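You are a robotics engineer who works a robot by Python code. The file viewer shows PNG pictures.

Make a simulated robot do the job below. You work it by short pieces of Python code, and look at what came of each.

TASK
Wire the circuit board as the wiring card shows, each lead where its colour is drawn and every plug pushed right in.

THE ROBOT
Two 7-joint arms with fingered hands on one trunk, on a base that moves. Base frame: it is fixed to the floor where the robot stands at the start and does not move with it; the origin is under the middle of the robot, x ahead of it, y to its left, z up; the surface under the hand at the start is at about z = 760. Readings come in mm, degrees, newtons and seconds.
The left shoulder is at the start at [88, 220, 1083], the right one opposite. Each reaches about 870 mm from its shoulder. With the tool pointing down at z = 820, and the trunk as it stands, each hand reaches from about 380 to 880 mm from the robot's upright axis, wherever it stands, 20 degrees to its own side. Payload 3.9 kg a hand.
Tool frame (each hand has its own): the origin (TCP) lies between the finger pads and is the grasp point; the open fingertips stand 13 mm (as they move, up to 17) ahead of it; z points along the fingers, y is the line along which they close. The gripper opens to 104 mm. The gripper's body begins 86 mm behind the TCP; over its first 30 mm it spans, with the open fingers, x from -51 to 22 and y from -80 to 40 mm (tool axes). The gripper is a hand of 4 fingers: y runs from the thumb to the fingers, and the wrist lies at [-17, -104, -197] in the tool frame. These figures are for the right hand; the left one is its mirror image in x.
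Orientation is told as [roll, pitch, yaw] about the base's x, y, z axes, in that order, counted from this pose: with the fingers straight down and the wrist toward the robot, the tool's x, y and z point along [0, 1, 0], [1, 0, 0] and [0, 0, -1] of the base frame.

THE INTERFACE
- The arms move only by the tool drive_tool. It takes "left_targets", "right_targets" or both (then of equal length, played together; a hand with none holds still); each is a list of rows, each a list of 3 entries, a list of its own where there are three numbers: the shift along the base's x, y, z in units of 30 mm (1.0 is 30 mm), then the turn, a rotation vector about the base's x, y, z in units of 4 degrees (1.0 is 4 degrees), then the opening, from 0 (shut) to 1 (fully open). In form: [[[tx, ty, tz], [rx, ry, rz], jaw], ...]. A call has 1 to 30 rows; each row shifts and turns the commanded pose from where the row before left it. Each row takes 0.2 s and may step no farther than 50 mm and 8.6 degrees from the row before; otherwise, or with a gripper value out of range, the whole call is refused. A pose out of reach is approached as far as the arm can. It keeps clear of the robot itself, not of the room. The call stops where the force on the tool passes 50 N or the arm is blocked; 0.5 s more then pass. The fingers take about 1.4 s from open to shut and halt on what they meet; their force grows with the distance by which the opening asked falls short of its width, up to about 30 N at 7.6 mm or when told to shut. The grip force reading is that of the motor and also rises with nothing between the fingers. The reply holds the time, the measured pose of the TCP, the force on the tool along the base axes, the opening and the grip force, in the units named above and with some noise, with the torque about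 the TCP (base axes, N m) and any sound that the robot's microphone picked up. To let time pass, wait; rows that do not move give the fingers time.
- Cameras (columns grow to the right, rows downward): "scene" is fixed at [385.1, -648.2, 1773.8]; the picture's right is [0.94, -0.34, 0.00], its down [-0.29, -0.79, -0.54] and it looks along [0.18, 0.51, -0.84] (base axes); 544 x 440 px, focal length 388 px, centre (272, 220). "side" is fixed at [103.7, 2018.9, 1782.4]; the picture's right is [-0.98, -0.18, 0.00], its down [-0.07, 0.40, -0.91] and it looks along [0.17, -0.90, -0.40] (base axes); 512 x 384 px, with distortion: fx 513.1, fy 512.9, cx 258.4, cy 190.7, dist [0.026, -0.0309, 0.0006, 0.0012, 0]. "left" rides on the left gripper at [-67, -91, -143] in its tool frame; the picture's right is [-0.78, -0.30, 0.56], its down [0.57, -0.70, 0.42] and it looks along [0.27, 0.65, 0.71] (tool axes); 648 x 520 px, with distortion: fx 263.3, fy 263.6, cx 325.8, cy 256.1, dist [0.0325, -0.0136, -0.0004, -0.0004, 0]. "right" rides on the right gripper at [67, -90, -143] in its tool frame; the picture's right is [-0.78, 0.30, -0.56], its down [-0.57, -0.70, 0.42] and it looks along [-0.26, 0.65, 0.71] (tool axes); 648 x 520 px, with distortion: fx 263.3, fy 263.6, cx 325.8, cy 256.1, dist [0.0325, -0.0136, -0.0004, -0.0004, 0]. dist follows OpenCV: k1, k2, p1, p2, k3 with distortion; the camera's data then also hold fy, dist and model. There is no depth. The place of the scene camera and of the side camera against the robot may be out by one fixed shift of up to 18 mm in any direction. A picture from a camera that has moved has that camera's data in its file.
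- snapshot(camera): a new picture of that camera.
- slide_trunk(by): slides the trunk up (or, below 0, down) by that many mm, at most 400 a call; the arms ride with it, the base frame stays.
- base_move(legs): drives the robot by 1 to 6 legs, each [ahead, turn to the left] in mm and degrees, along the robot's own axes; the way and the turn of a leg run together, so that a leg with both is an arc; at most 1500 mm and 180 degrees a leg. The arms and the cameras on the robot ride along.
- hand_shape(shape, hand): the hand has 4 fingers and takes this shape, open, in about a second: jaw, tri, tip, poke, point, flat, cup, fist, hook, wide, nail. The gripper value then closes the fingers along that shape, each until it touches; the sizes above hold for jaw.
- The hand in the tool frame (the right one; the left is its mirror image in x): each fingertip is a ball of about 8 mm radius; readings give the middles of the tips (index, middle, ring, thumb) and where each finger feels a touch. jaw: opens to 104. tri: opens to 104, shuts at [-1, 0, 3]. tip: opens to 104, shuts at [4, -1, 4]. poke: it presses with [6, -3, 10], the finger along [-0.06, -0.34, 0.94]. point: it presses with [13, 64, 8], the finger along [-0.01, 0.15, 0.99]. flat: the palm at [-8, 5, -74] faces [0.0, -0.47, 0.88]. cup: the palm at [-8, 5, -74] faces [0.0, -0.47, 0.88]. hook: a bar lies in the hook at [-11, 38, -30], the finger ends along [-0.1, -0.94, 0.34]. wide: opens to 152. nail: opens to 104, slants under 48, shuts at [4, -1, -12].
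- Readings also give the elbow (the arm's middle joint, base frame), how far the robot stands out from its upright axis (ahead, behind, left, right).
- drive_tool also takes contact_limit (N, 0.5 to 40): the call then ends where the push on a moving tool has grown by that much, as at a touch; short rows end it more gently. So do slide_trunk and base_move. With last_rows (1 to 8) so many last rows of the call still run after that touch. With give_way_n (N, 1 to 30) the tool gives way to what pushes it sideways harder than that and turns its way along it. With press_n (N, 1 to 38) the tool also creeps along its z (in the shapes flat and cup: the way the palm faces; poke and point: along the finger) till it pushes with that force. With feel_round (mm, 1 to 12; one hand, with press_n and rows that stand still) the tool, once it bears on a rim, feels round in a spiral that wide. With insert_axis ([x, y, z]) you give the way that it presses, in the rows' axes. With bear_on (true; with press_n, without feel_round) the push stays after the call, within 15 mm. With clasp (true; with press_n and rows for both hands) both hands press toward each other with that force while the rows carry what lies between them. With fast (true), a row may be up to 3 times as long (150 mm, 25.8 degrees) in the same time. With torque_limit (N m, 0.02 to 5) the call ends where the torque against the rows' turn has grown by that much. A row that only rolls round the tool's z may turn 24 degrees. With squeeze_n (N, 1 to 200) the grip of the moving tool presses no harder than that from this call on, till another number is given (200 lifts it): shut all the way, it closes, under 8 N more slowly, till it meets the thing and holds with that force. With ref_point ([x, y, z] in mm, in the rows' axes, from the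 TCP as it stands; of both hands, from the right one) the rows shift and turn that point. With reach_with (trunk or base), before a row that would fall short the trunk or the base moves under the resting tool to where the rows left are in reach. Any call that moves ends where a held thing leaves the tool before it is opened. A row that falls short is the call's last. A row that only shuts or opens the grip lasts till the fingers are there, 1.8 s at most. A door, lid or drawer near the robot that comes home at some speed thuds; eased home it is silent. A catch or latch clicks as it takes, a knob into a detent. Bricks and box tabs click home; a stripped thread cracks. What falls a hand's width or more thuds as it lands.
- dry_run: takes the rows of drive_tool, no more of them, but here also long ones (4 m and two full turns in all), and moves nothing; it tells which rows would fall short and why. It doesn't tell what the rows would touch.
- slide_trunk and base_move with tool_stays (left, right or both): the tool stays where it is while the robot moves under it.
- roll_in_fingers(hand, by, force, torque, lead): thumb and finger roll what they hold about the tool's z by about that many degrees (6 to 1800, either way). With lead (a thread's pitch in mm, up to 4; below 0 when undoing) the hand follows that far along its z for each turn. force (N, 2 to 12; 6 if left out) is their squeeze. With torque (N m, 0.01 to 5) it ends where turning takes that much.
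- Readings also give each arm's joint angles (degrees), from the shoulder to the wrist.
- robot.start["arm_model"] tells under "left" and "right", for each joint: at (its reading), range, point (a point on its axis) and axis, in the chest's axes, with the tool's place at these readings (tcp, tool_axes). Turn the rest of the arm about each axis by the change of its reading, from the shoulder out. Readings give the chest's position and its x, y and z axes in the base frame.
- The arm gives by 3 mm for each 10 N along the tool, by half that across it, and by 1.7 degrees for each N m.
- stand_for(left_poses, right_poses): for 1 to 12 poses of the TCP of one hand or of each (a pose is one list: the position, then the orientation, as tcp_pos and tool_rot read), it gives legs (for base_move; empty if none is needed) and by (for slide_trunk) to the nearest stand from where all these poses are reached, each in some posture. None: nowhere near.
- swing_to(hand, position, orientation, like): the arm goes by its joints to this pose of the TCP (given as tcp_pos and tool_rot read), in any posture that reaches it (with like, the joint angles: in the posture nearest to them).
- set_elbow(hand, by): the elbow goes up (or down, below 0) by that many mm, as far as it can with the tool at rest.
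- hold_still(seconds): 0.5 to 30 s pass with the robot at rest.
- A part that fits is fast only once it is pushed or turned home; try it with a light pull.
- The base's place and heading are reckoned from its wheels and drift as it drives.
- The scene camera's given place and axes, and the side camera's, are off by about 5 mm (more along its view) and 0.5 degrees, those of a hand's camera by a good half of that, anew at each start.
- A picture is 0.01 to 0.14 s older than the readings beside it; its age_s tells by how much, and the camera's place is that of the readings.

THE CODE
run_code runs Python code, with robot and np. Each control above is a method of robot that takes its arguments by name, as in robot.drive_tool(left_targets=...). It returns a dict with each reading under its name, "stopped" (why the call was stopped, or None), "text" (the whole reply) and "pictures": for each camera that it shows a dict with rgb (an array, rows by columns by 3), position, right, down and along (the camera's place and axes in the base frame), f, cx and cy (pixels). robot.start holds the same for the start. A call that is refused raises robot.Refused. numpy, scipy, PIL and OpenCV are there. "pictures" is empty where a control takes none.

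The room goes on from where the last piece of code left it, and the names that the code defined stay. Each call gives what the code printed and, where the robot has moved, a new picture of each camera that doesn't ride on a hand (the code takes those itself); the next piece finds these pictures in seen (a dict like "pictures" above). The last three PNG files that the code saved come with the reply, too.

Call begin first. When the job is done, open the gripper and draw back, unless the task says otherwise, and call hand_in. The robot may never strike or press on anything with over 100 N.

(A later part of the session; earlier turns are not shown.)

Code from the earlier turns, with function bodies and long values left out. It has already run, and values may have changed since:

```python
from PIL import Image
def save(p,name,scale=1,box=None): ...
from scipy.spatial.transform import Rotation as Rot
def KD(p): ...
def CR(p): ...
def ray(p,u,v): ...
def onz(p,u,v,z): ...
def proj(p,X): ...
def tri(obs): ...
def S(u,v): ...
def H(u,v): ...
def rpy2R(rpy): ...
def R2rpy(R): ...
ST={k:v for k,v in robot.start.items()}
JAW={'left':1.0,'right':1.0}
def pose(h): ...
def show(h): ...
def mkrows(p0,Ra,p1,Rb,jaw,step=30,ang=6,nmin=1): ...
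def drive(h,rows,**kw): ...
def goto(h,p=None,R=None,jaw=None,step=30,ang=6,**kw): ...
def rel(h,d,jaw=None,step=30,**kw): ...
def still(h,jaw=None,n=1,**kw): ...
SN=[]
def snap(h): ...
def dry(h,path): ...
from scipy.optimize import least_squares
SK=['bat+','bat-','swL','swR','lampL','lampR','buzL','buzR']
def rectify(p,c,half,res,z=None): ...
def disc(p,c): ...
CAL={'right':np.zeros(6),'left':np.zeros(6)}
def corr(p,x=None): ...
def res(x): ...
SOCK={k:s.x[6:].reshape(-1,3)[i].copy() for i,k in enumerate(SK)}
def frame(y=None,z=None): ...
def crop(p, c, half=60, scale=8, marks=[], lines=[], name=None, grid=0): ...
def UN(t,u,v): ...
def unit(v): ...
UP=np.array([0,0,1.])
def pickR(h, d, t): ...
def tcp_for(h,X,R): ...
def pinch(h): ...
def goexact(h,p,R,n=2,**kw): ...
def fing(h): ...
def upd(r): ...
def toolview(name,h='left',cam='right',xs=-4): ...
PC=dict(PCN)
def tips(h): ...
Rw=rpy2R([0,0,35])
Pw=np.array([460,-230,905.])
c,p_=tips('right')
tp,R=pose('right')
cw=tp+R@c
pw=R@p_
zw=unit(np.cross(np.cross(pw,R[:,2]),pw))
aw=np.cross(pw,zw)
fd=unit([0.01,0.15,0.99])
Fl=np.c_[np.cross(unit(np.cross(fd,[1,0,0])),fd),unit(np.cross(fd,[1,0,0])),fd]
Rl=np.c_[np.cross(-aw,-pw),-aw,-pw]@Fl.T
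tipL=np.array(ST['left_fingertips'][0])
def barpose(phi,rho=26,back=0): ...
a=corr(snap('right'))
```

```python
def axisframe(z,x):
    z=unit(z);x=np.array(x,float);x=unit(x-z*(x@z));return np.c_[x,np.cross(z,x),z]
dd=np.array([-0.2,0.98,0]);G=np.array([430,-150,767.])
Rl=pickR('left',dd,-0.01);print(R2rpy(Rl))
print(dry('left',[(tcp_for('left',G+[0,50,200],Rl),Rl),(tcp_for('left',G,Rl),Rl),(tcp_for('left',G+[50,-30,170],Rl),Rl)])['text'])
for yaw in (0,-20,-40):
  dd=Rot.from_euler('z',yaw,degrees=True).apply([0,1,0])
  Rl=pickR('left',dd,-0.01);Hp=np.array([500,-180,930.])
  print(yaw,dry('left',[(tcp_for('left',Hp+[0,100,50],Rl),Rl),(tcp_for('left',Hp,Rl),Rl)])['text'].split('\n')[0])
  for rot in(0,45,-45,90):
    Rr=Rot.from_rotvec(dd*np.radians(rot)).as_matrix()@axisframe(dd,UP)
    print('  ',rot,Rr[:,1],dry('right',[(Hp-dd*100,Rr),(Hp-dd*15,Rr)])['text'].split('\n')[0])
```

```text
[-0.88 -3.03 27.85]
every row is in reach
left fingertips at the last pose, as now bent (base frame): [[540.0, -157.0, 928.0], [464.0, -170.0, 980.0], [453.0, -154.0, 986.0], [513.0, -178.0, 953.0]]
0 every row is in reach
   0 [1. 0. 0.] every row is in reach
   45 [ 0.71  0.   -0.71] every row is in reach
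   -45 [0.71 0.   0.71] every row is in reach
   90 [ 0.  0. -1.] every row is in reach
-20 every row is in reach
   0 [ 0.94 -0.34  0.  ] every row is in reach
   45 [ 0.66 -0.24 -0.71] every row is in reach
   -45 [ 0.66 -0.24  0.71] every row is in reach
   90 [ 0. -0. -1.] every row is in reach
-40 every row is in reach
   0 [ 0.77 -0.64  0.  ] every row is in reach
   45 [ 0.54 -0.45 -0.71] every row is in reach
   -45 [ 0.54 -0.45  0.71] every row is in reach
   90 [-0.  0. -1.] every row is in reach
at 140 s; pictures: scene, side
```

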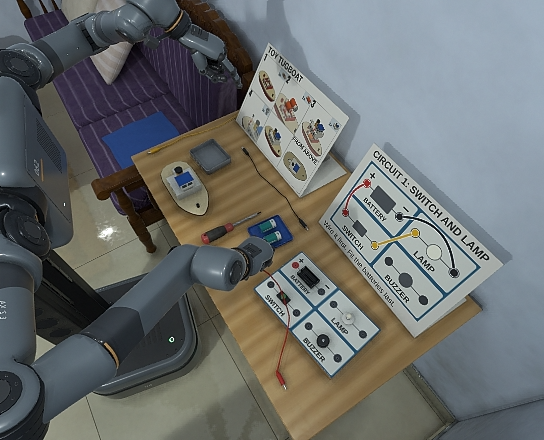

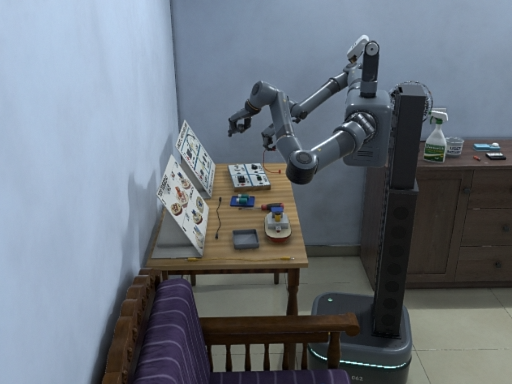

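```python
Rg=pickR('right',[0.1,1,0],0.01)
goto('right',tcp_for('right',[425,-160,800],Rg),Rg,step=15,ang=4);show('right');fing('right')
goto('right',tcp_for('right',[425,-160,772],Rg),Rg,step=6)
r=rel('right',[0,0,-8],step=1.5,contact_limit=1.5);show('right');fing('right')
still('right',0.25,n=3);rel('right',[0,0,30],step=8);still('right')
a=corr(snap('right'));print(crop(a,(320,305),70,7,name='a.png')[1])
RP=(np.array([480,-430,980.]),rpy2R([45,0,0]))
rel('right',[0,-30,80]);goto('right',*RP);show('right');b=corr(snap('right'));save(b,'b.png',2)
```

```text
right stop: None | pos [425.4, -163.0, 785.4] rot [0.2, -2.7, -22.0] F [0.0, -0.8, 0.3] M [-0.02, -0.02, 0.0] w 2.4 gf 6.5 
   q [5.5, 47.5, -59.0, 122.1, -12.9, -81.6, 92.7] elb [112.4, -418.7, 1008.1] t 146.7
  tips [7.5, 5.6, -10.7] [0.0, -13.8, -13.4] touch [[5.0, 1.0, -7.8], None, None, [1.8, -9.4, -10.5]] world [[427.8, -158.6, 793.3], None, None, [416.9, -157.7, 795.5]]
STOPPED: stopped in row 4 (right hand): the force on the tool changed by as much as was asked; the commanded pose now lies on the row's line, as far along as the tool got
right stop: stopped in row 4 (right hand): the force on the tool changed by as much as was asked; the commanded pose now lies on the row's line, as far along as the tool got | pos [424.3, -166.8, 757.8] rot [1.4, -3.1, -22.0] F [-0.3, 1.1, 0.5] M [0.01, 0.0, 0.0] w 2.9 gf 6.9 
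   q [4.1, 46.9, -59.9, 117.8, -15.6, -76.7, 95.2] elb [106.6, -412.9, 1006.7] t 149.4
  tips [7.8, 6.5, -12.1] [0.0, -13.8, -13.4] touch [[5.2, 0.8, -7.8], None, None, [1.8, -8.7, -10.1]] world [[426.5, -162.3, 765.8], None, None, [416.3, -161.9, 767.5]]
(250, 235, 7)
right stop: None | pos [480.4, -428.2, 980.8] rot [44.9, -0.2, 0.1] F [-0.1, 0.3, 0.3] M [-0.04, 0.0, -0.03] w 25.2 gf 0.1 
   q [-23.1, 79.4, 17.8, 100.2, 127.3, -50.8, -2.7] elb [36.9, -510.1, 1174.0] t 156.1
at 156 s; pictures: scene, side, a.png, b.png
```

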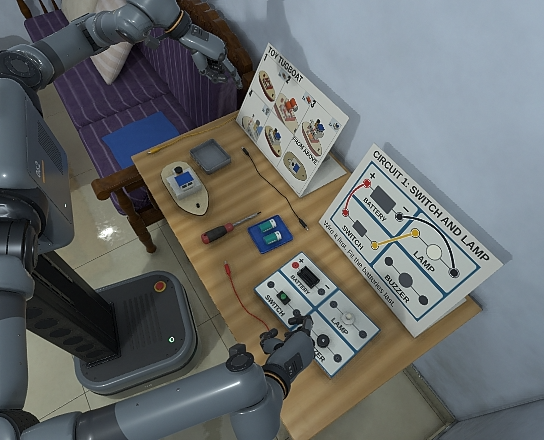

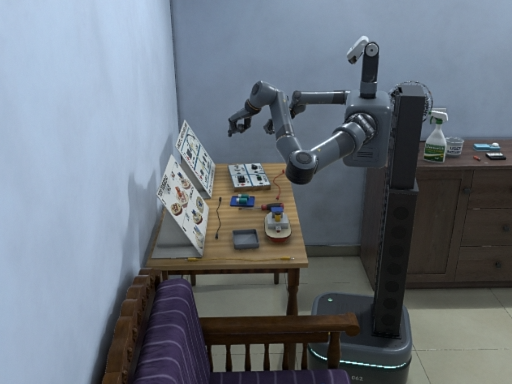

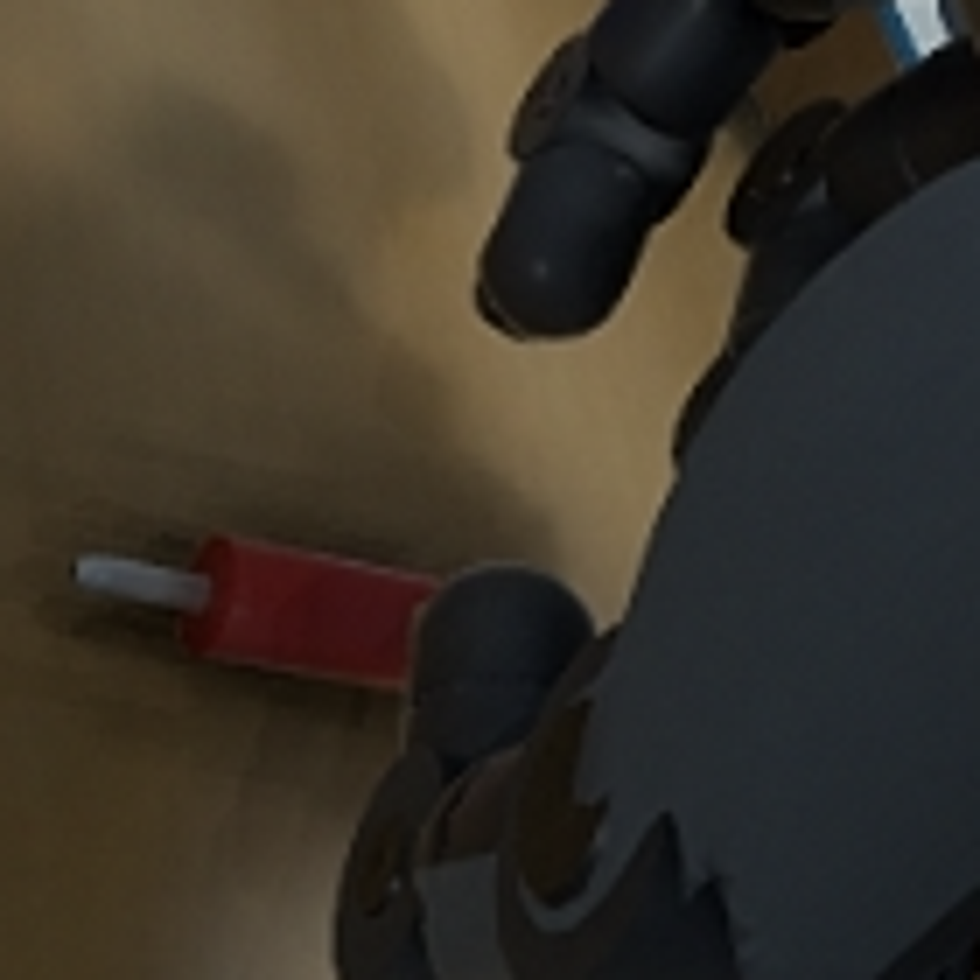

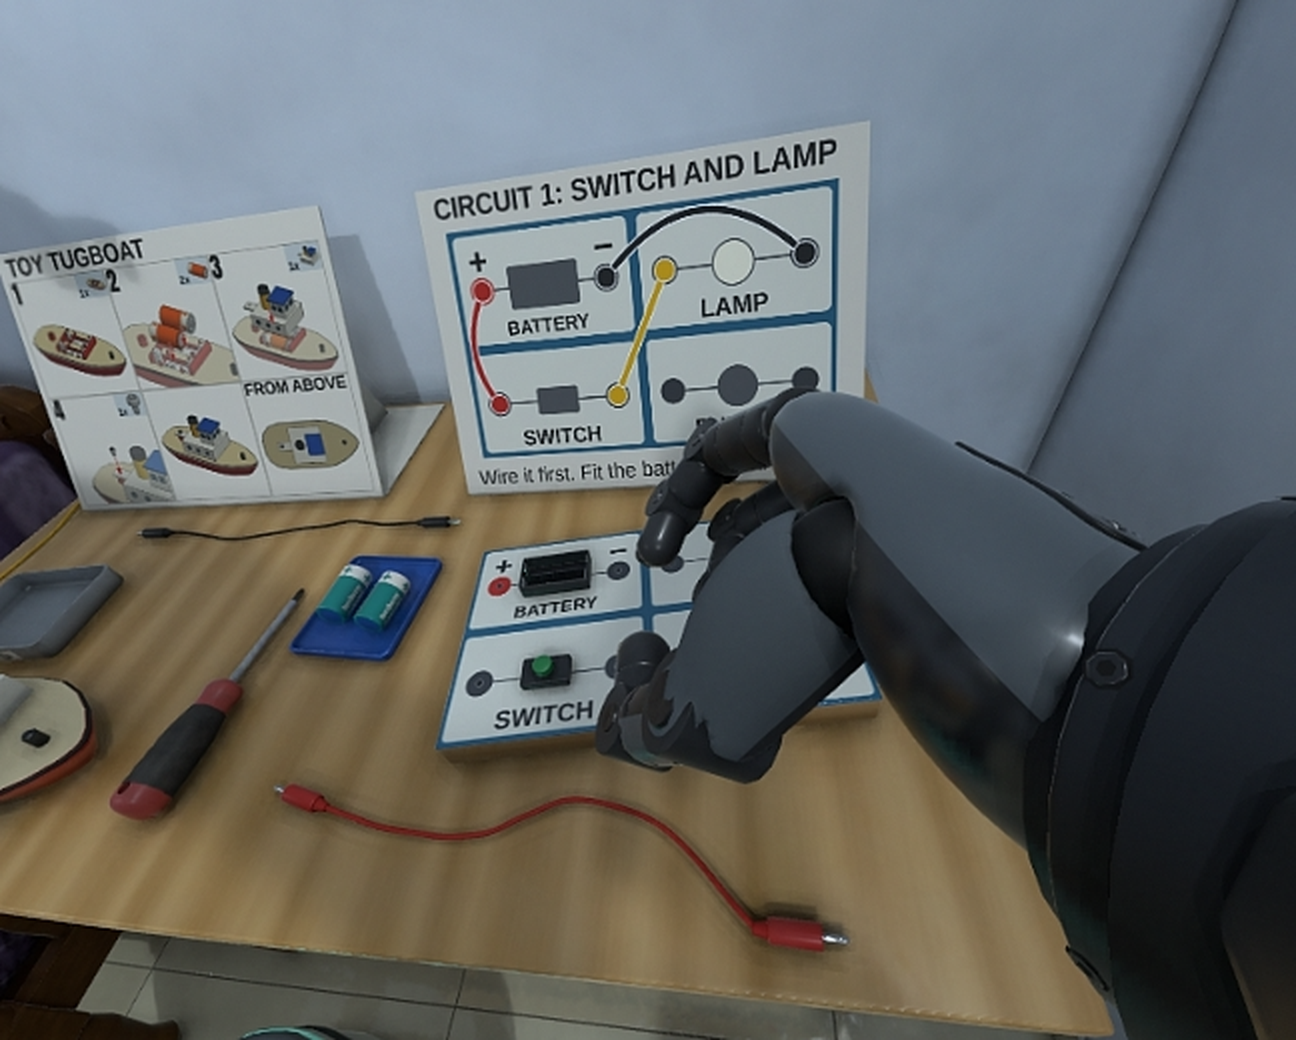

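```python
upd(robot.hand_shape(shape='nail',hand='left'));still('left',0.25,n=3)
goto('right',[470,-500,1000],rpy2R([45,0,0]))
lv=[([520,-120,950],[0,0,0]),([540,-200,920],[-30,0,-10]),([540,-200,900],[0,15,-35]),([500,-200,900],[0,0,15]),([540,-170,920],[20,10,-20])]
print(dry('left',[(p,rpy2R(o)) for p,o in lv])['text'].split('\n')[0])
VL=[]
for p,o in lv:
    r=goto('left',p,rpy2R(o));still('left');show('left');VL.append(snap('left'))
    if r['stopped']:break
save(np.vstack([np.hstack([VL[0]['rgb'],VL[1]['rgb']]),np.hstack([VL[2]['rgb'],VL[3]['rgb']])]),'a.png')
OL=[]
for i,p in enumerate(VL):
    out=[]
    for k in SK:
        d_=disc(p,SOCK[k])
        if d_ and d_[2]>0.75 and 9.3<d_[1]<10.6: OL.append((i,k,d_[0]));out.append(f"{k}:{d_[1]:.1f}/{d_[2]:.2f}")
    print(i,out)
def resl(x):
    Q=[corr(p,x[:6]) for p in VL]
    return np.concatenate([proj(Q[i],SOCK[k]+x[6:9])[0]-uv for i,k,uv in OL]+[x[:3]/10,x[3:6]/1,x[6:9]/10])
s=least_squares(resl,np.zeros(9),loss='soft_l1',f_scale=0.5);print(resl(np.zeros(9)).std(),s.fun.std(),s.x)
```

```text
every row is in reach
left stop: None | pos [520.1, -120.5, 946.9] rot [0.1, 0.0, 0.0] F [-0.3, -0.7, 0.4] M [-0.02, -0.03, -0.01] w 25.6 gf 0.0 
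   q [58.9, 17.0, -70.1, 101.4, 23.8, -94.6, 86.5] elb [337.2, 231.8, 1088.7] t 163.6
left stop: None | pos [540.0, -197.9, 922.1] rot [-30.0, -0.1, -9.9] F [0.4, -0.2, 0.7] M [0.0, 0.01, -0.01] w 25.6 gf 0.0 
   q [48.9, 16.8, -66.0, 94.1, 21.9, -57.1, 86.1] elb [309.6, 244.2, 1050.3] t 165.5
left stop: None | pos [540.3, -202.2, 899.6] rot [-0.1, 15.1, -35.0] F [0.3, 0.5, -0.5] M [0.0, 0.0, 0.0] w 25.6 gf 0.0 
   q [71.8, 5.5, -73.4, 72.0, 53.9, -70.2, 47.1] elb [357.3, 159.7, 1135.1] t 167.9
left stop: None | pos [498.8, -198.6, 899.7] rot [-0.3, -0.1, 14.8] F [0.1, -0.2, -0.1] M [-0.02, -0.03, 0.01] w 25.6 gf 0.0 
   q [66.4, -0.9, -79.7, 80.0, 27.8, -96.6, 107.2] elb [334.8, 137.2, 1102.8] t 170.4
left stop: None | pos [539.0, -169.7, 919.3] rot [20.3, 9.9, -19.9] F [-0.7, 1.1, 0.6] M [-0.01, 0.04, 0.03] w 25.6 gf 0.1 
   q [77.0, 3.0, -80.8, 75.0, 43.0, -86.8, 62.3] elb [357.3, 140.9, 1151.3] t 172.9
0 ['bat+:9.7/1.00', 'bat-:9.7/1.00', 'swL:9.8/1.00', 'swR:9.8/1.00', 'lampL:9.7/0.98', 'lampR:9.7/0.98']
1 ['bat-:9.7/1.00', 'swL:9.8/1.00', 'swR:9.7/1.00', 'lampL:9.6/1.00', 'lampR:9.5/0.95', 'buzL:9.7/1.00', 'buzR:9.6/1.00']
2 ['bat+:9.7/0.77', 'bat-:9.6/1.00', 'swL:9.7/1.00', 'swR:9.7/1.00', 'lampL:9.6/1.00', 'lampR:9.6/1.00', 'buzL:9.7/1.00', 'buzR:9.6/1.00']
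3 ['bat+:9.7/1.00', 'bat-:9.8/1.00', 'swL:9.8/1.00', 'swR:9.8/1.00', 'lampL:9.8/1.00', 'lampR:9.8/1.00', 'buzL:9.8/1.00']
4 ['bat+:9.6/1.00', 'bat-:9.7/1.00', 'swL:9.8/1.00', 'swR:9.7/0.98', 'lampL:9.7/1.00', 'buzL:9.8/0.98']
2.6068024360501596 0.3220968257589878 [ 2.9   3.6  -5.9   0.03 -0.19 -0.33 -0.7   0.77  0.26]
at 173 s; pictures: scene, side, a.png
```

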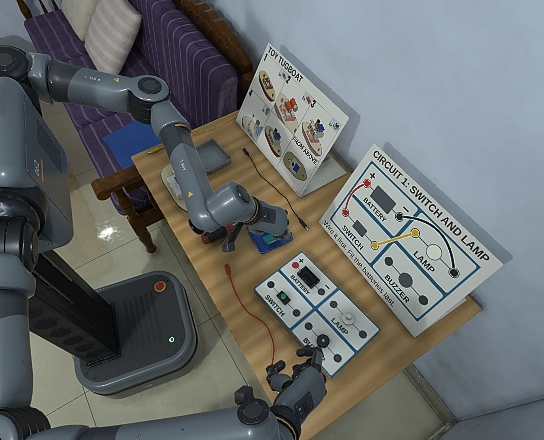

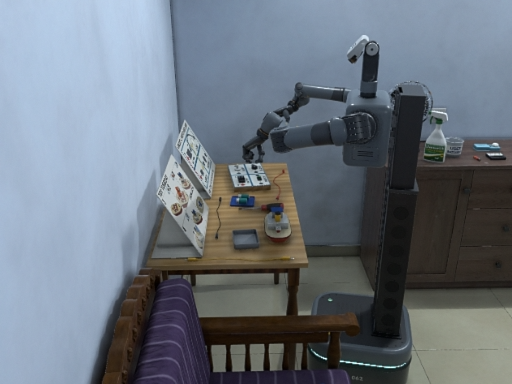

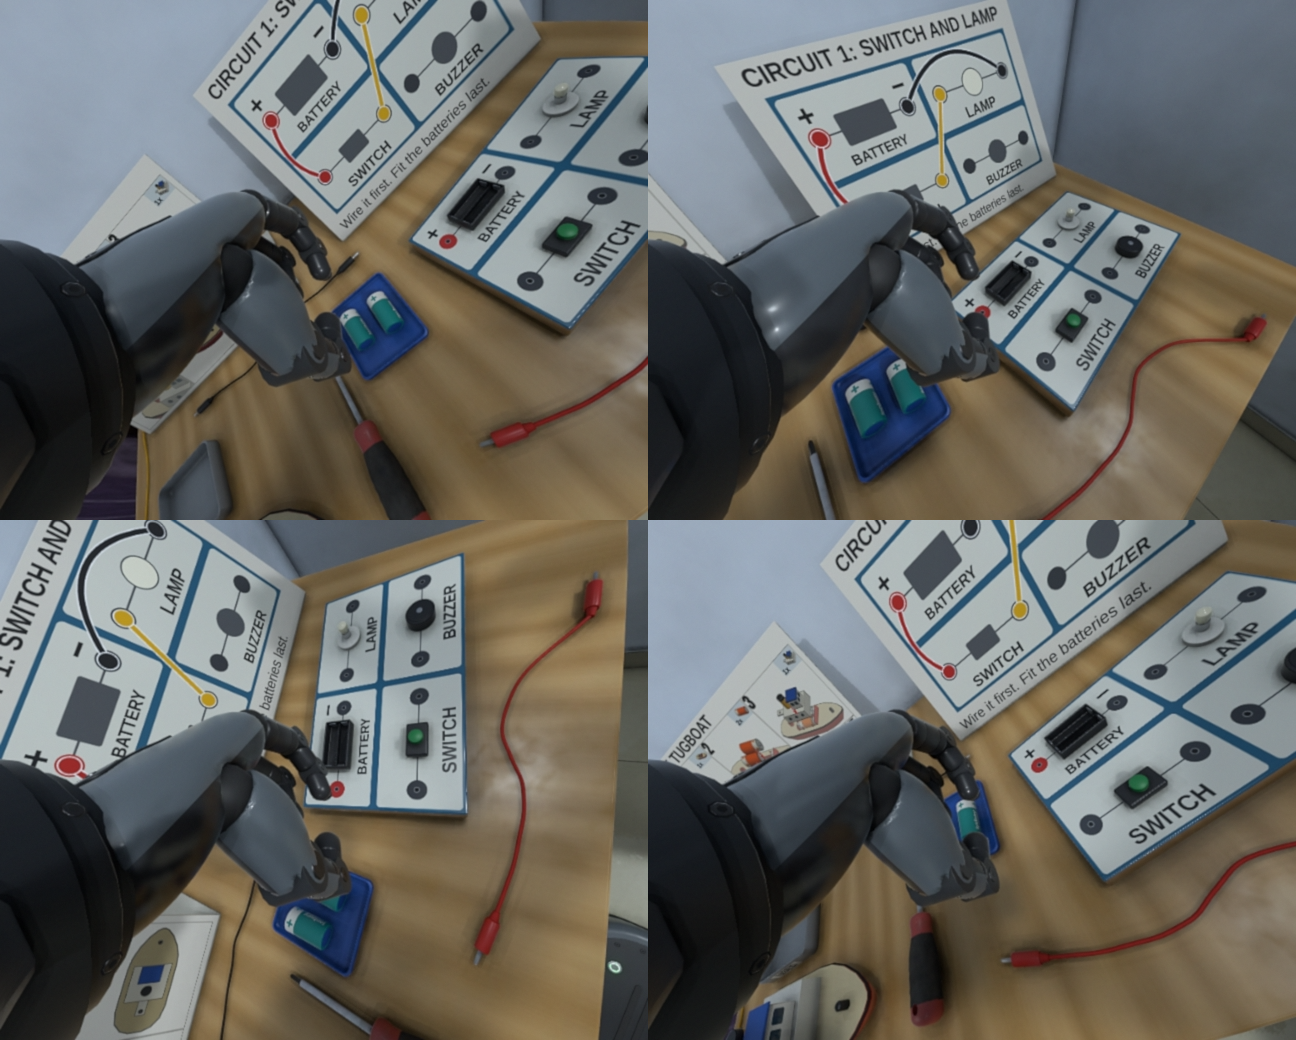

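```python
CAL['left']=s.x[:6].copy()
ZT=760.0;RB=5.6;LB=28.;LPIN=14.;ZA=ZT+RB
def pluglines(p,f,d):
    f=np.array(f,float);d=unit(d);v=f-np.array(p['position']);n=unit(np.cross(d,v));m=np.cross(n,d)
    an=np.linspace(0,2*np.pi,25);C=lambda c,r:[c+r*(np.cos(a)*n+np.sin(a)*m) for a in an]
    b=f-LB*d;t=f+LPIN*d
    return [C(f,RB),C(b,RB),[f+RB*n,b+RB*n],[f-RB*n,b-RB*n],[f+2*n,t+2*n-2*d,t,t-2*n-2*d,f-2*n]]
def plugcrop(p,f,d,name=None,half=45,scale=10,gain=1.0):
    q=dict(p);q['rgb']=np.clip(np.asarray(p['rgb']).astype(float)*gain,0,255)
    return crop(q,proj(p,np.array(f)-7*unit(d))[0],half,scale,lines=pluglines(p,f,d),name=name)
def side(ims,name):
    W=sum(i.width for i in ims);Hh=max(i.height for i in ims);o=Image.new('RGB',(W,Hh));x=0
    for i in ims:o.paste(i,(x,0));x+=i.width
    o.save(name)
q=corr(VL[3]);tip=onz(q,1001-648,961-520,ZA);bk=onz(q,1041-648,958-520,ZA);d=unit(tip-bk);f=tip-LPIN*d;print(tip,bk,d)
Rl=pickR('left',d,-0.01)
goto('left',tcp_for('left',f+d*25+[0,0,120],Rl),Rl)
goexact('left',tcp_for('left',f+d*18+[0,0,28],Rl),Rl);still('left');show('left')
a=corr(snap('left'));print(plugcrop(a,f,d,'a.png',gain=1.5)[1])
```

```text
[ 418.57 -134.08  765.6 ] [ 418.15 -175.77  765.6 ] [ 0.01  1.   -0.  ]
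left stop: None | pos [418.9, -126.6, 781.0] rot [-0.9, -2.7, 15.5] F [-0.9, -0.1, 0.6] M [0.0, 0.0, -0.02] w 25.6 gf 0.1 
   q [51.0, 8.8, -94.7, 92.7, 13.0, -95.5, 120.4] elb [302.2, 204.1, 1036.0] t 177.1
(326, 255, 10)
at 177 s; pictures: scene, side, a.png
```

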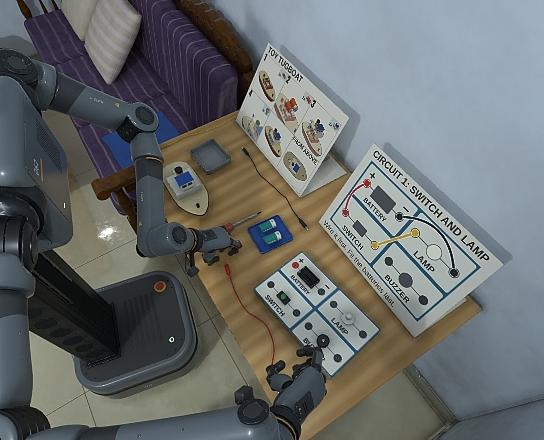

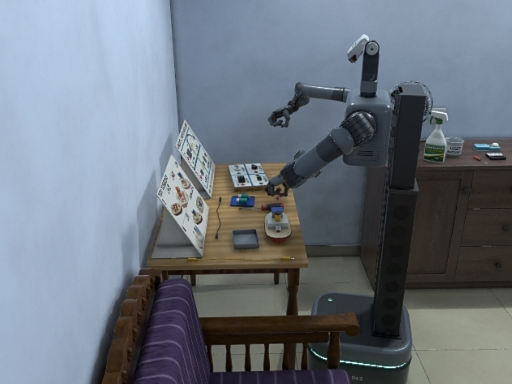

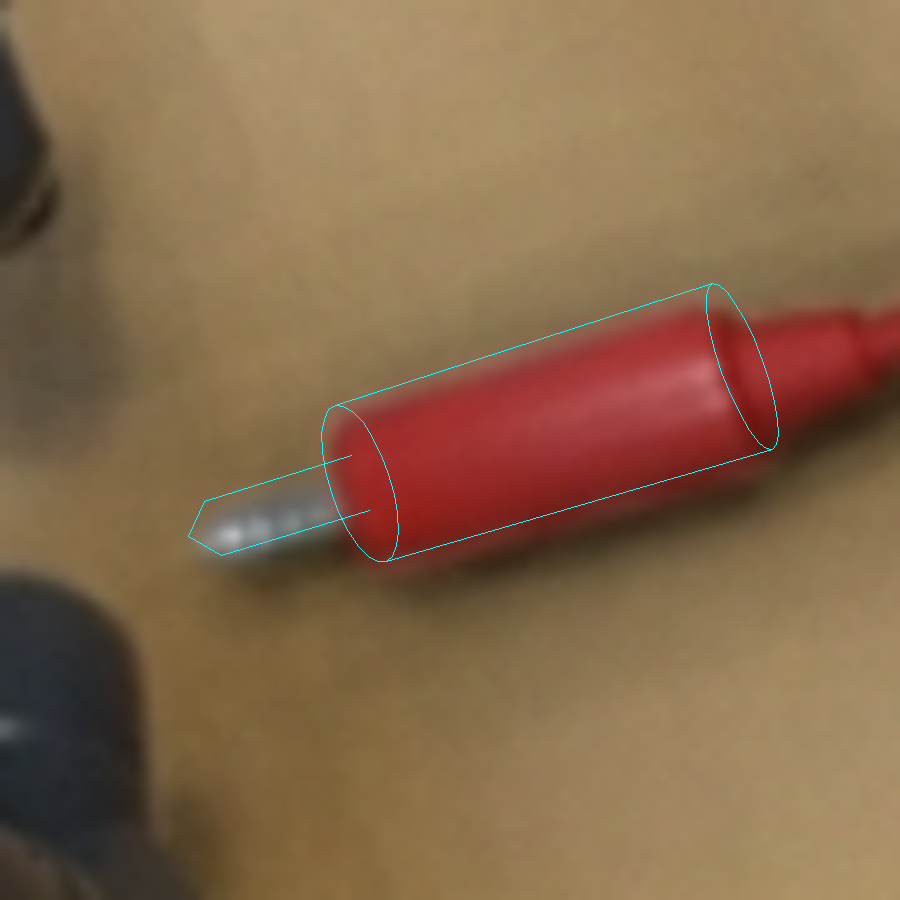

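```python
t=(326,255,10);f=onz(a,*UN(t,368,500),ZA);bk=onz(a,*UN(t,750,385),ZA);d=unit(f-bk);print(f,d,np.linalg.norm(f-bk))
g=f-7*d;Rl=pickR('left',d,-0.01)
goexact('left',tcp_for('left',g+[0,0,20],Rl),Rl)
goexact('left',tcp_for('left',g+[0,0,6],Rl),Rl,step=4);show('left');fing('left')
a=corr(snap('left'));tp,R=pose('left')
q=dict(a);q['rgb']=np.clip(a['rgb']*1.6,0,255)
crop(q,proj(a,g)[0],50,9,lines=pluglines(a,f,d),marks=[tp+R@np.array(ST['left_fingertips'][i]) for i in(0,3)],name='a.png')
```

```text
[ 417.03 -148.45  765.6 ] [0.01 1.   0.  ] 27.81020605593195
left stop: None | pos [417.0, -151.7, 760.0] rot [-1.0, -3.0, 15.7] F [-0.2, -0.2, 0.0] M [0.03, 0.02, 0.01] w 25.6 gf 0.1 
   q [51.0, 2.7, -96.6, 84.2, 13.4, -92.8, 121.8] elb [299.2, 177.3, 1032.0] t 180.3
  tips [-8.7, 20.5, -11.9] [-0.8, -21.0, -13.0] touch None world []
at 180 s; pictures: scene, side, a.png
```

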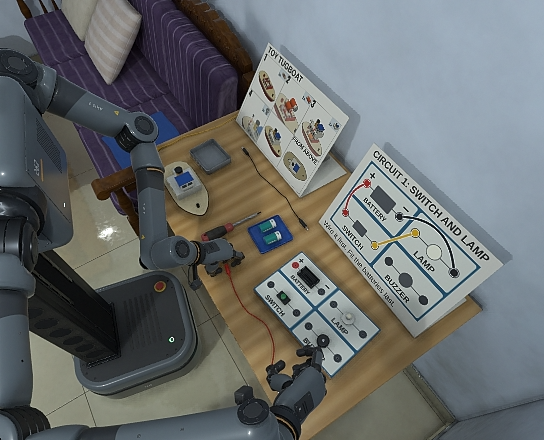

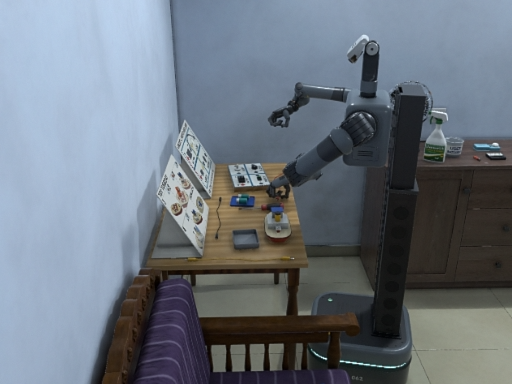

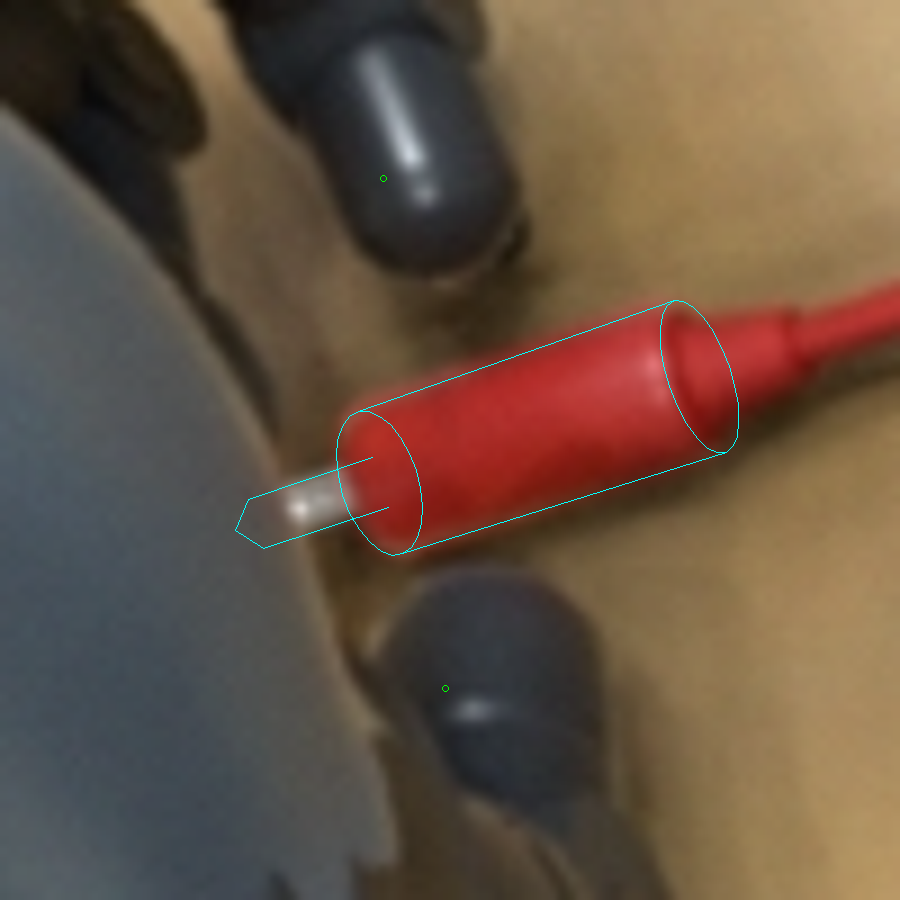

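```python
t=(int(round(proj(a,g)[0][0]-50)),int(round(proj(a,g)[0][1]-50)),9);print(t)
for i,uv in((0,(432,193)),(3,(492,677))):
    X=tp+R@np.array(ST['left_fingertips'][i]);Y=onz(a,*UN(t,*uv),X[2]);print(i,X,Y,R.T@(Y-X))
# right hand in an earlier picture
b=SN[[k for k,p in enumerate(SN) if p['cam']=='right'][-1]];b=corr(b)
crop(b,(325,300),50,9,marks=[b['tcp']+b['R']@np.array(ST['right_fingertips'][i]) for i in(0,3)],name='a.png')
print(ST['right_fingertips'])
```

```text
(273, 249, 9)
0 [ 438.4  -154.51  773.11] [ 435.24 -159.    773.11] [-3.47 -4.25 -0.16]
3 [ 396.31 -158.11  771.9 ] [ 396.17 -161.84  771.9 ] [-3.55 -1.14  0.  ]
[[9.1, 19.8, -11.0], [-11.2, -4.2, -46.5], [-30.8, -7.5, -53.5], [1.2, -21.0, -13.1]]
at 180 s; pictures: a.png
```

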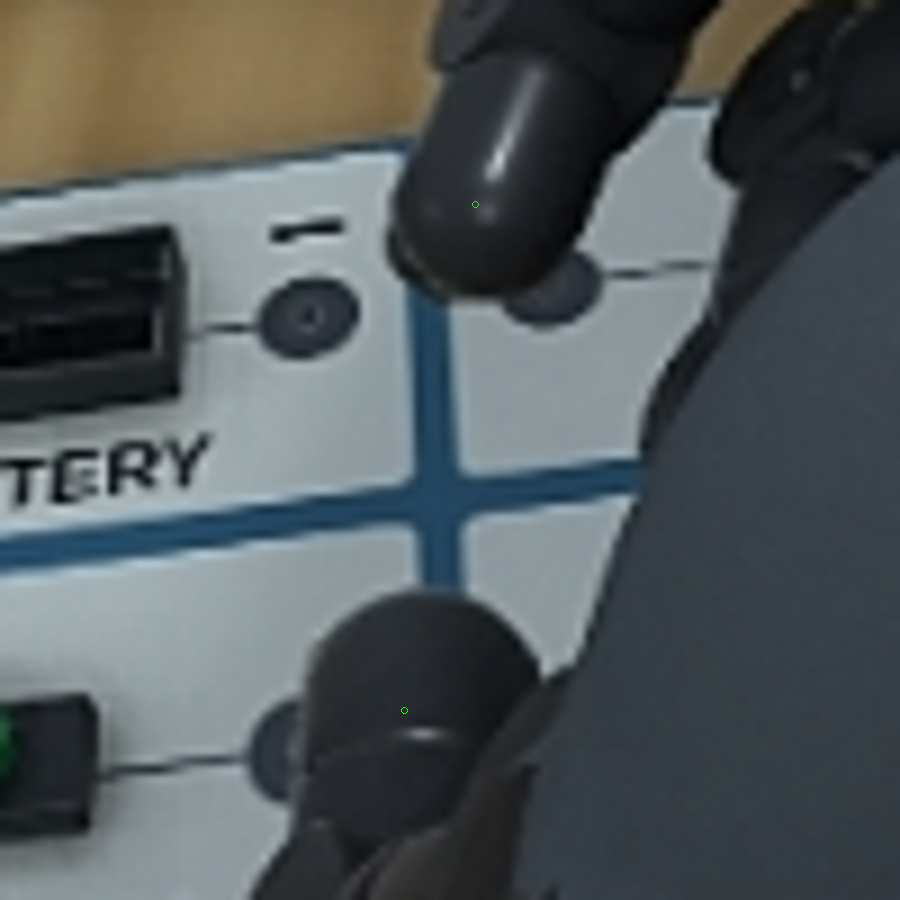

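```python
PC['left']=np.array([-7.8,-3.6,-12.4])
def nailpick(h,g,R,sq=5):
    goexact(h,tcp_for(h,g+[0,0,6],R),R,step=4)
    still(h,n=6,press_n=3);show(h);fing(h)
    still(h,0.0,n=6,press_n=3,squeeze_n=sq);show(h);fing(h)
    r=rel(h,[0,0,16],step=8);show(h);fing(h);return r
def handcrop(h,name=None,gain=1.5,half=60,scale=8,**kw):
    a=corr(snap(h));q=dict(a);q['rgb']=np.clip(a['rgb']*gain,0,255)
    im,t=crop(q,(325,305),half,scale,name=name,**kw);return a,im,t
nailpick('left',g,Rl)
a,im,t=handcrop('left','a.png');print(t)
```

```text
left stop: None | pos [418.0, -149.5, 755.2] rot [-0.8, -3.1, 15.6] F [0.3, -0.2, 2.4] M [-0.03, 0.11, -0.03] w 25.6 gf 0.0 
   q [50.6, 3.0, -96.9, 84.0, 12.9, -92.6, 121.7] elb [294.1, 176.6, 1030.4] t 182.9
  tips [-8.7, 20.5, -11.9] [-0.8, -21.0, -13.0] touch [None, None, None, [-2.7, -23.4, -4.7]] world [None, None, None, [396.0, -158.4, 758.7]]
left stop: None | pos [417.7, -148.8, 755.5] rot [-0.8, -3.1, 15.6] F [0.4, 1.5, 3.5] M [-0.04, 0.03, 0.02] w 6.7 gf 5.0 
   q [50.5, 2.9, -96.9, 83.8, 12.9, -92.4, 121.7] elb [295.2, 176.0, 1030.2] t 185.3
  tips [-8.1, 7.3, -12.1] [-1.2, -14.3, -14.4] touch [[-6.7, 1.9, -11.5], None, None, [-3.2, -11.6, -9.2]] world [[420.7, -154.8, 767.2], None, None, [406.9, -155.0, 764.1]]
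left stop: None | pos [418.2, -147.4, 768.5] rot [-0.9, -3.1, 15.7] F [0.0, -0.3, 1.3] M [0.02, -0.01, 0.0] w 5.9 gf 4.8 
   q [50.9, 3.9, -95.6, 86.5, 13.0, -94.3, 120.9] elb [298.1, 185.8, 1034.8] t 186.1
  tips [-8.1, 7.3, -12.1] [-1.2, -14.3, -14.4] touch [[-6.2, 1.9, -12.0], None, None, [-3.2, -8.1, -12.6]] world [[421.0, -152.9, 780.7], None, None, [410.6, -152.7, 780.7]]
(265, 245, 8)
at 186 s; pictures: scene, side, a.png
```

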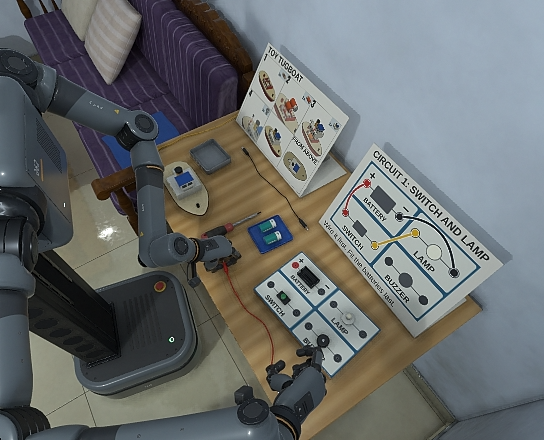

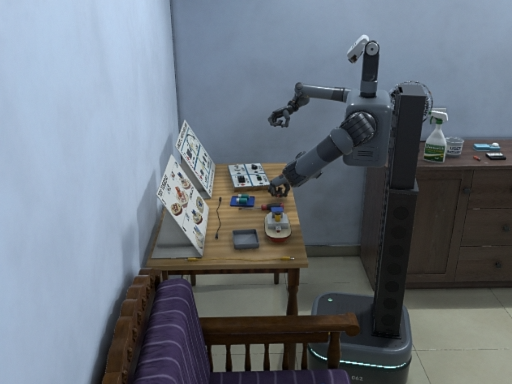

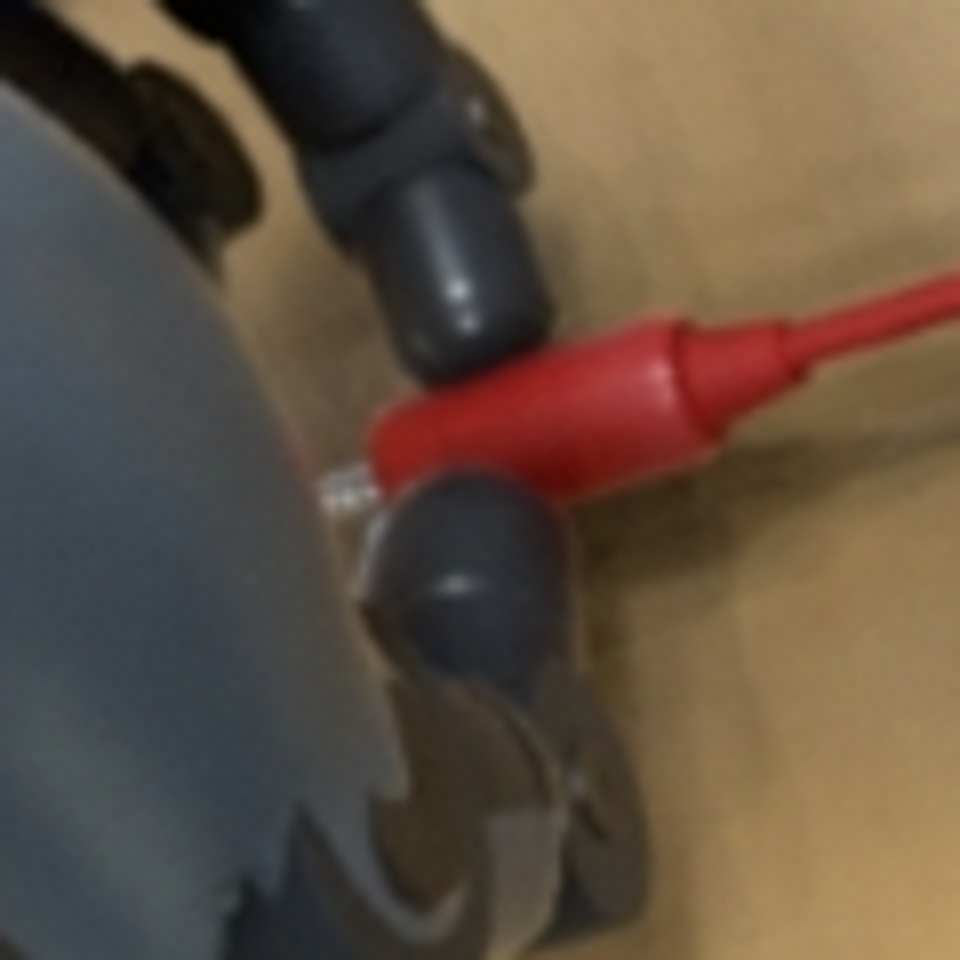

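```python
def handover_frames(Hp,yaw,dip=20,rot=-45):
    dh=Rot.from_euler('z',yaw,degrees=True).apply([0,1,0]);ax=np.cross(UP,dh)
    T=Rot.from_rotvec(ax*np.radians(dip)).as_matrix();dd=T@dh
    Rl=T@pickR('left',dh,-0.01)
    Rr=Rot.from_rotvec(dd*np.radians(rot)).as_matrix()@axisframe(dd,UP)
    return dd,Rl,Rr
Hp=np.array([475,-220,960.]);dd,Rl,Rr=handover_frames(Hp,-15)
print(dd,R2rpy(Rl),R2rpy(Rr))
print(dry('right',[(Hp-dd*220,Rr),(Hp-dd*80,Rr),(Hp-dd*20,Rr)])['text'].split('\n')[0])
upd(robot.hand_shape(shape='tri',hand='right'));still('right',0.3,n=3)
goto('right',Hp-dd*220,Rr);show('right')
rel('left',[0,-10,80],step=15)
goto('left',tcp_for('left',Hp,Rl),Rl,step=15,ang=4);show('left');fing('left')
goto('right',Hp-dd*85,Rr,step=20);still('right');show('right')
a,im,t=handcrop('left','a.png');b=corr(snap('right'));save(b,'b.png',2)
```

```text
[ 0.24  0.91 -0.34] [-20.06   2.65   1.38] [ 62.76 -41.64   3.88]
every row is in reach
right stop: None | pos [421.8, -419.3, 1035.3] rot [62.8, -42.2, 3.7] F [0.0, 0.8, -0.8] M [-0.03, 0.01, 0.0] w 31.7 gf 0.1 
   q [-19.5, 43.9, 36.5, 95.2, 142.9, -75.5, -38.2] elb [2.1, -435.1, 1031.2] t 191.3
left stop: None | pos [477.1, -216.6, 946.9] rot [-19.9, 2.4, 1.3] F [0.0, -0.2, 0.6] M [0.01, 0.02, 0.01] w 5.7 gf 5.2 
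   q [59.3, 11.8, -74.4, 100.4, 22.1, -81.7, 105.2] elb [335.5, 206.1, 1082.4] t 195.1
  tips [-8.1, 7.3, -12.3] [0.5, -13.8, -13.4] touch [[-5.8, 1.9, -12.1], None, None, [-2.4, -7.6, -11.2]] world [[479.6, -217.9, 960.2], None, None, [469.9, -215.2, 958.6]]
right stop: None | pos [454.4, -297.6, 989.1] rot [63.0, -41.9, 4.1] F [0.4, 0.0, 0.2] M [-0.01, 0.02, 0.03] w 31.7 gf 0.0 
   q [-19.1, 36.3, 22.4, 107.8, 134.7, -61.1, -41.4] elb [3.1, -398.5, 1003.1] t 197.1
at 198 s; pictures: scene, side, a.png, b.png
```

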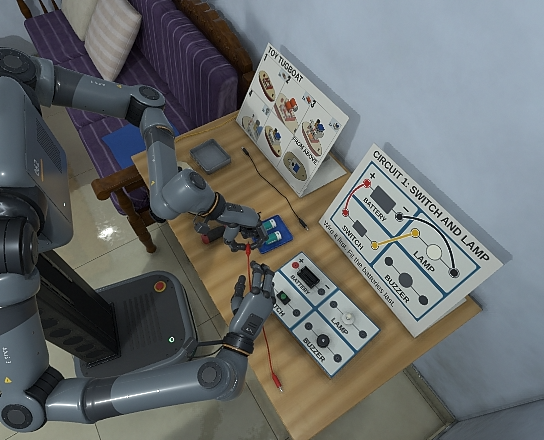

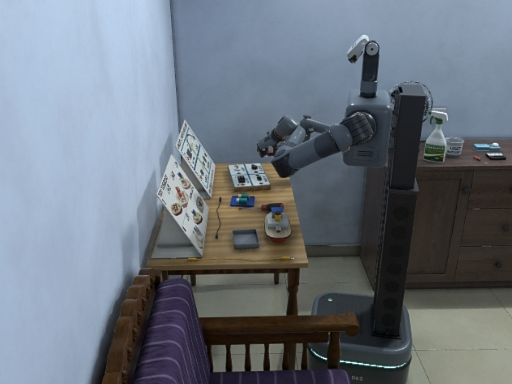

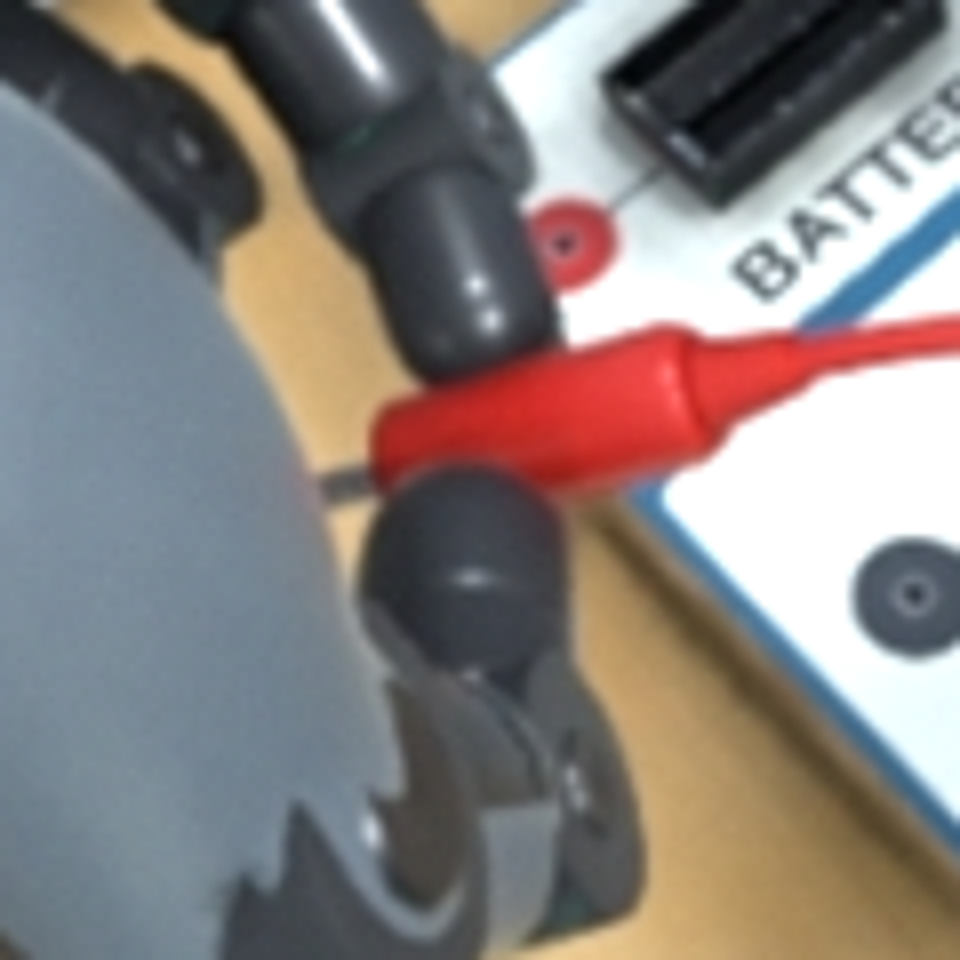

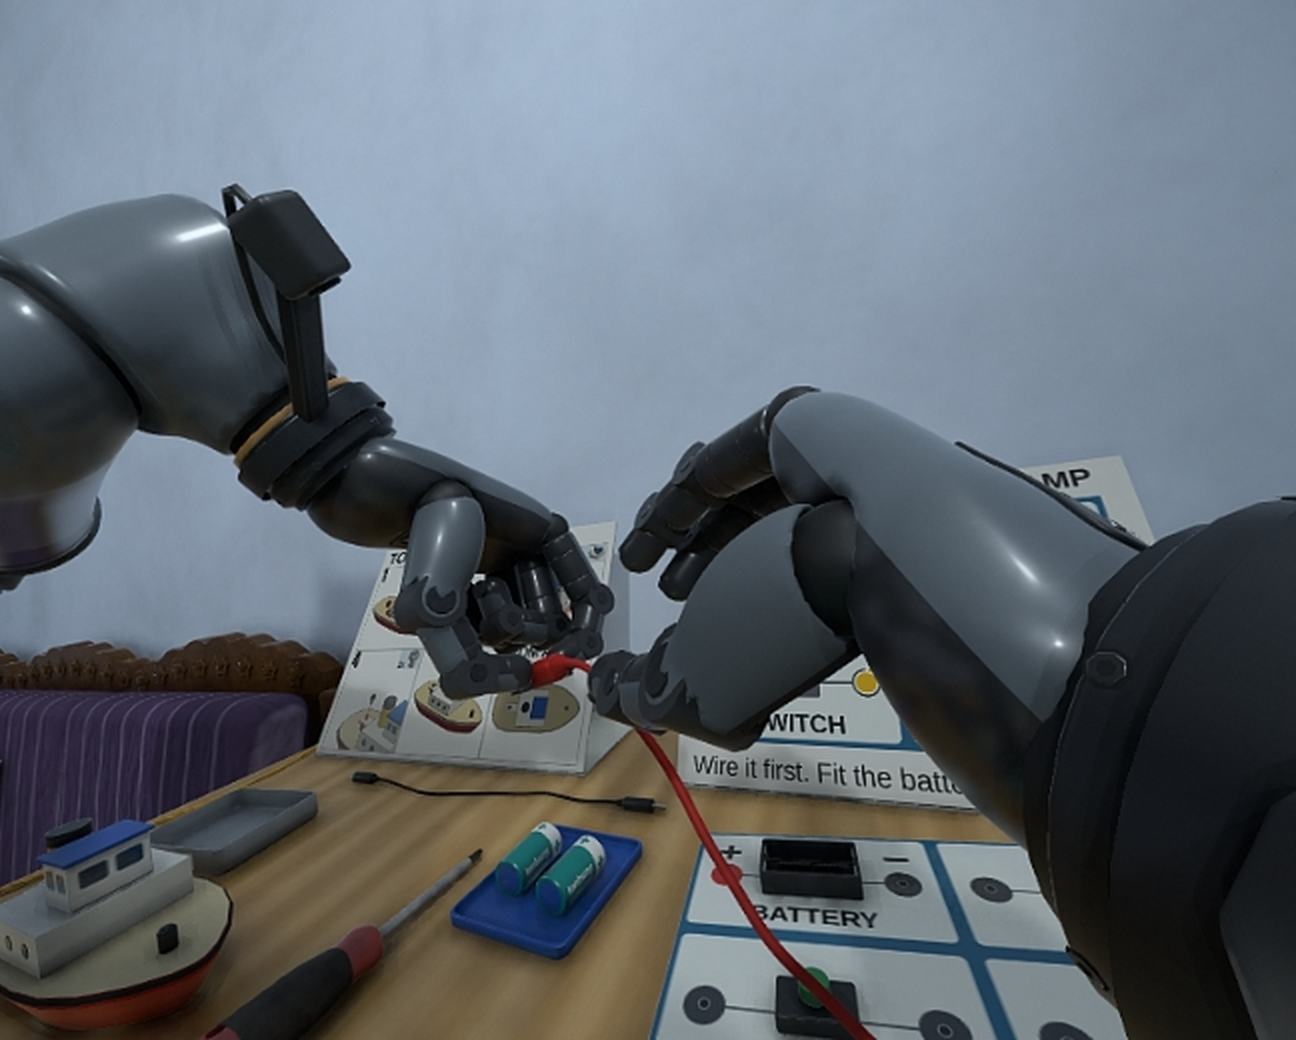

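```python
def both(a,b,f,d,name,half=36,scale=10,ga=1.2,gb=1.5):
    i1,t1=plugcrop(a,f,d,half=half,scale=scale,gain=ga);i2,t2=plugcrop(b,f,d,half=half,scale=scale,gain=gb)
    side([i1,i2],name);return t1,t2
f0=pinch('left')+7*dd
print(both(a,b,f0,dd,'a.png'))
```

```text
((287, 260, 10), (234, 295, 10))
at 198 s; pictures: a.png
```

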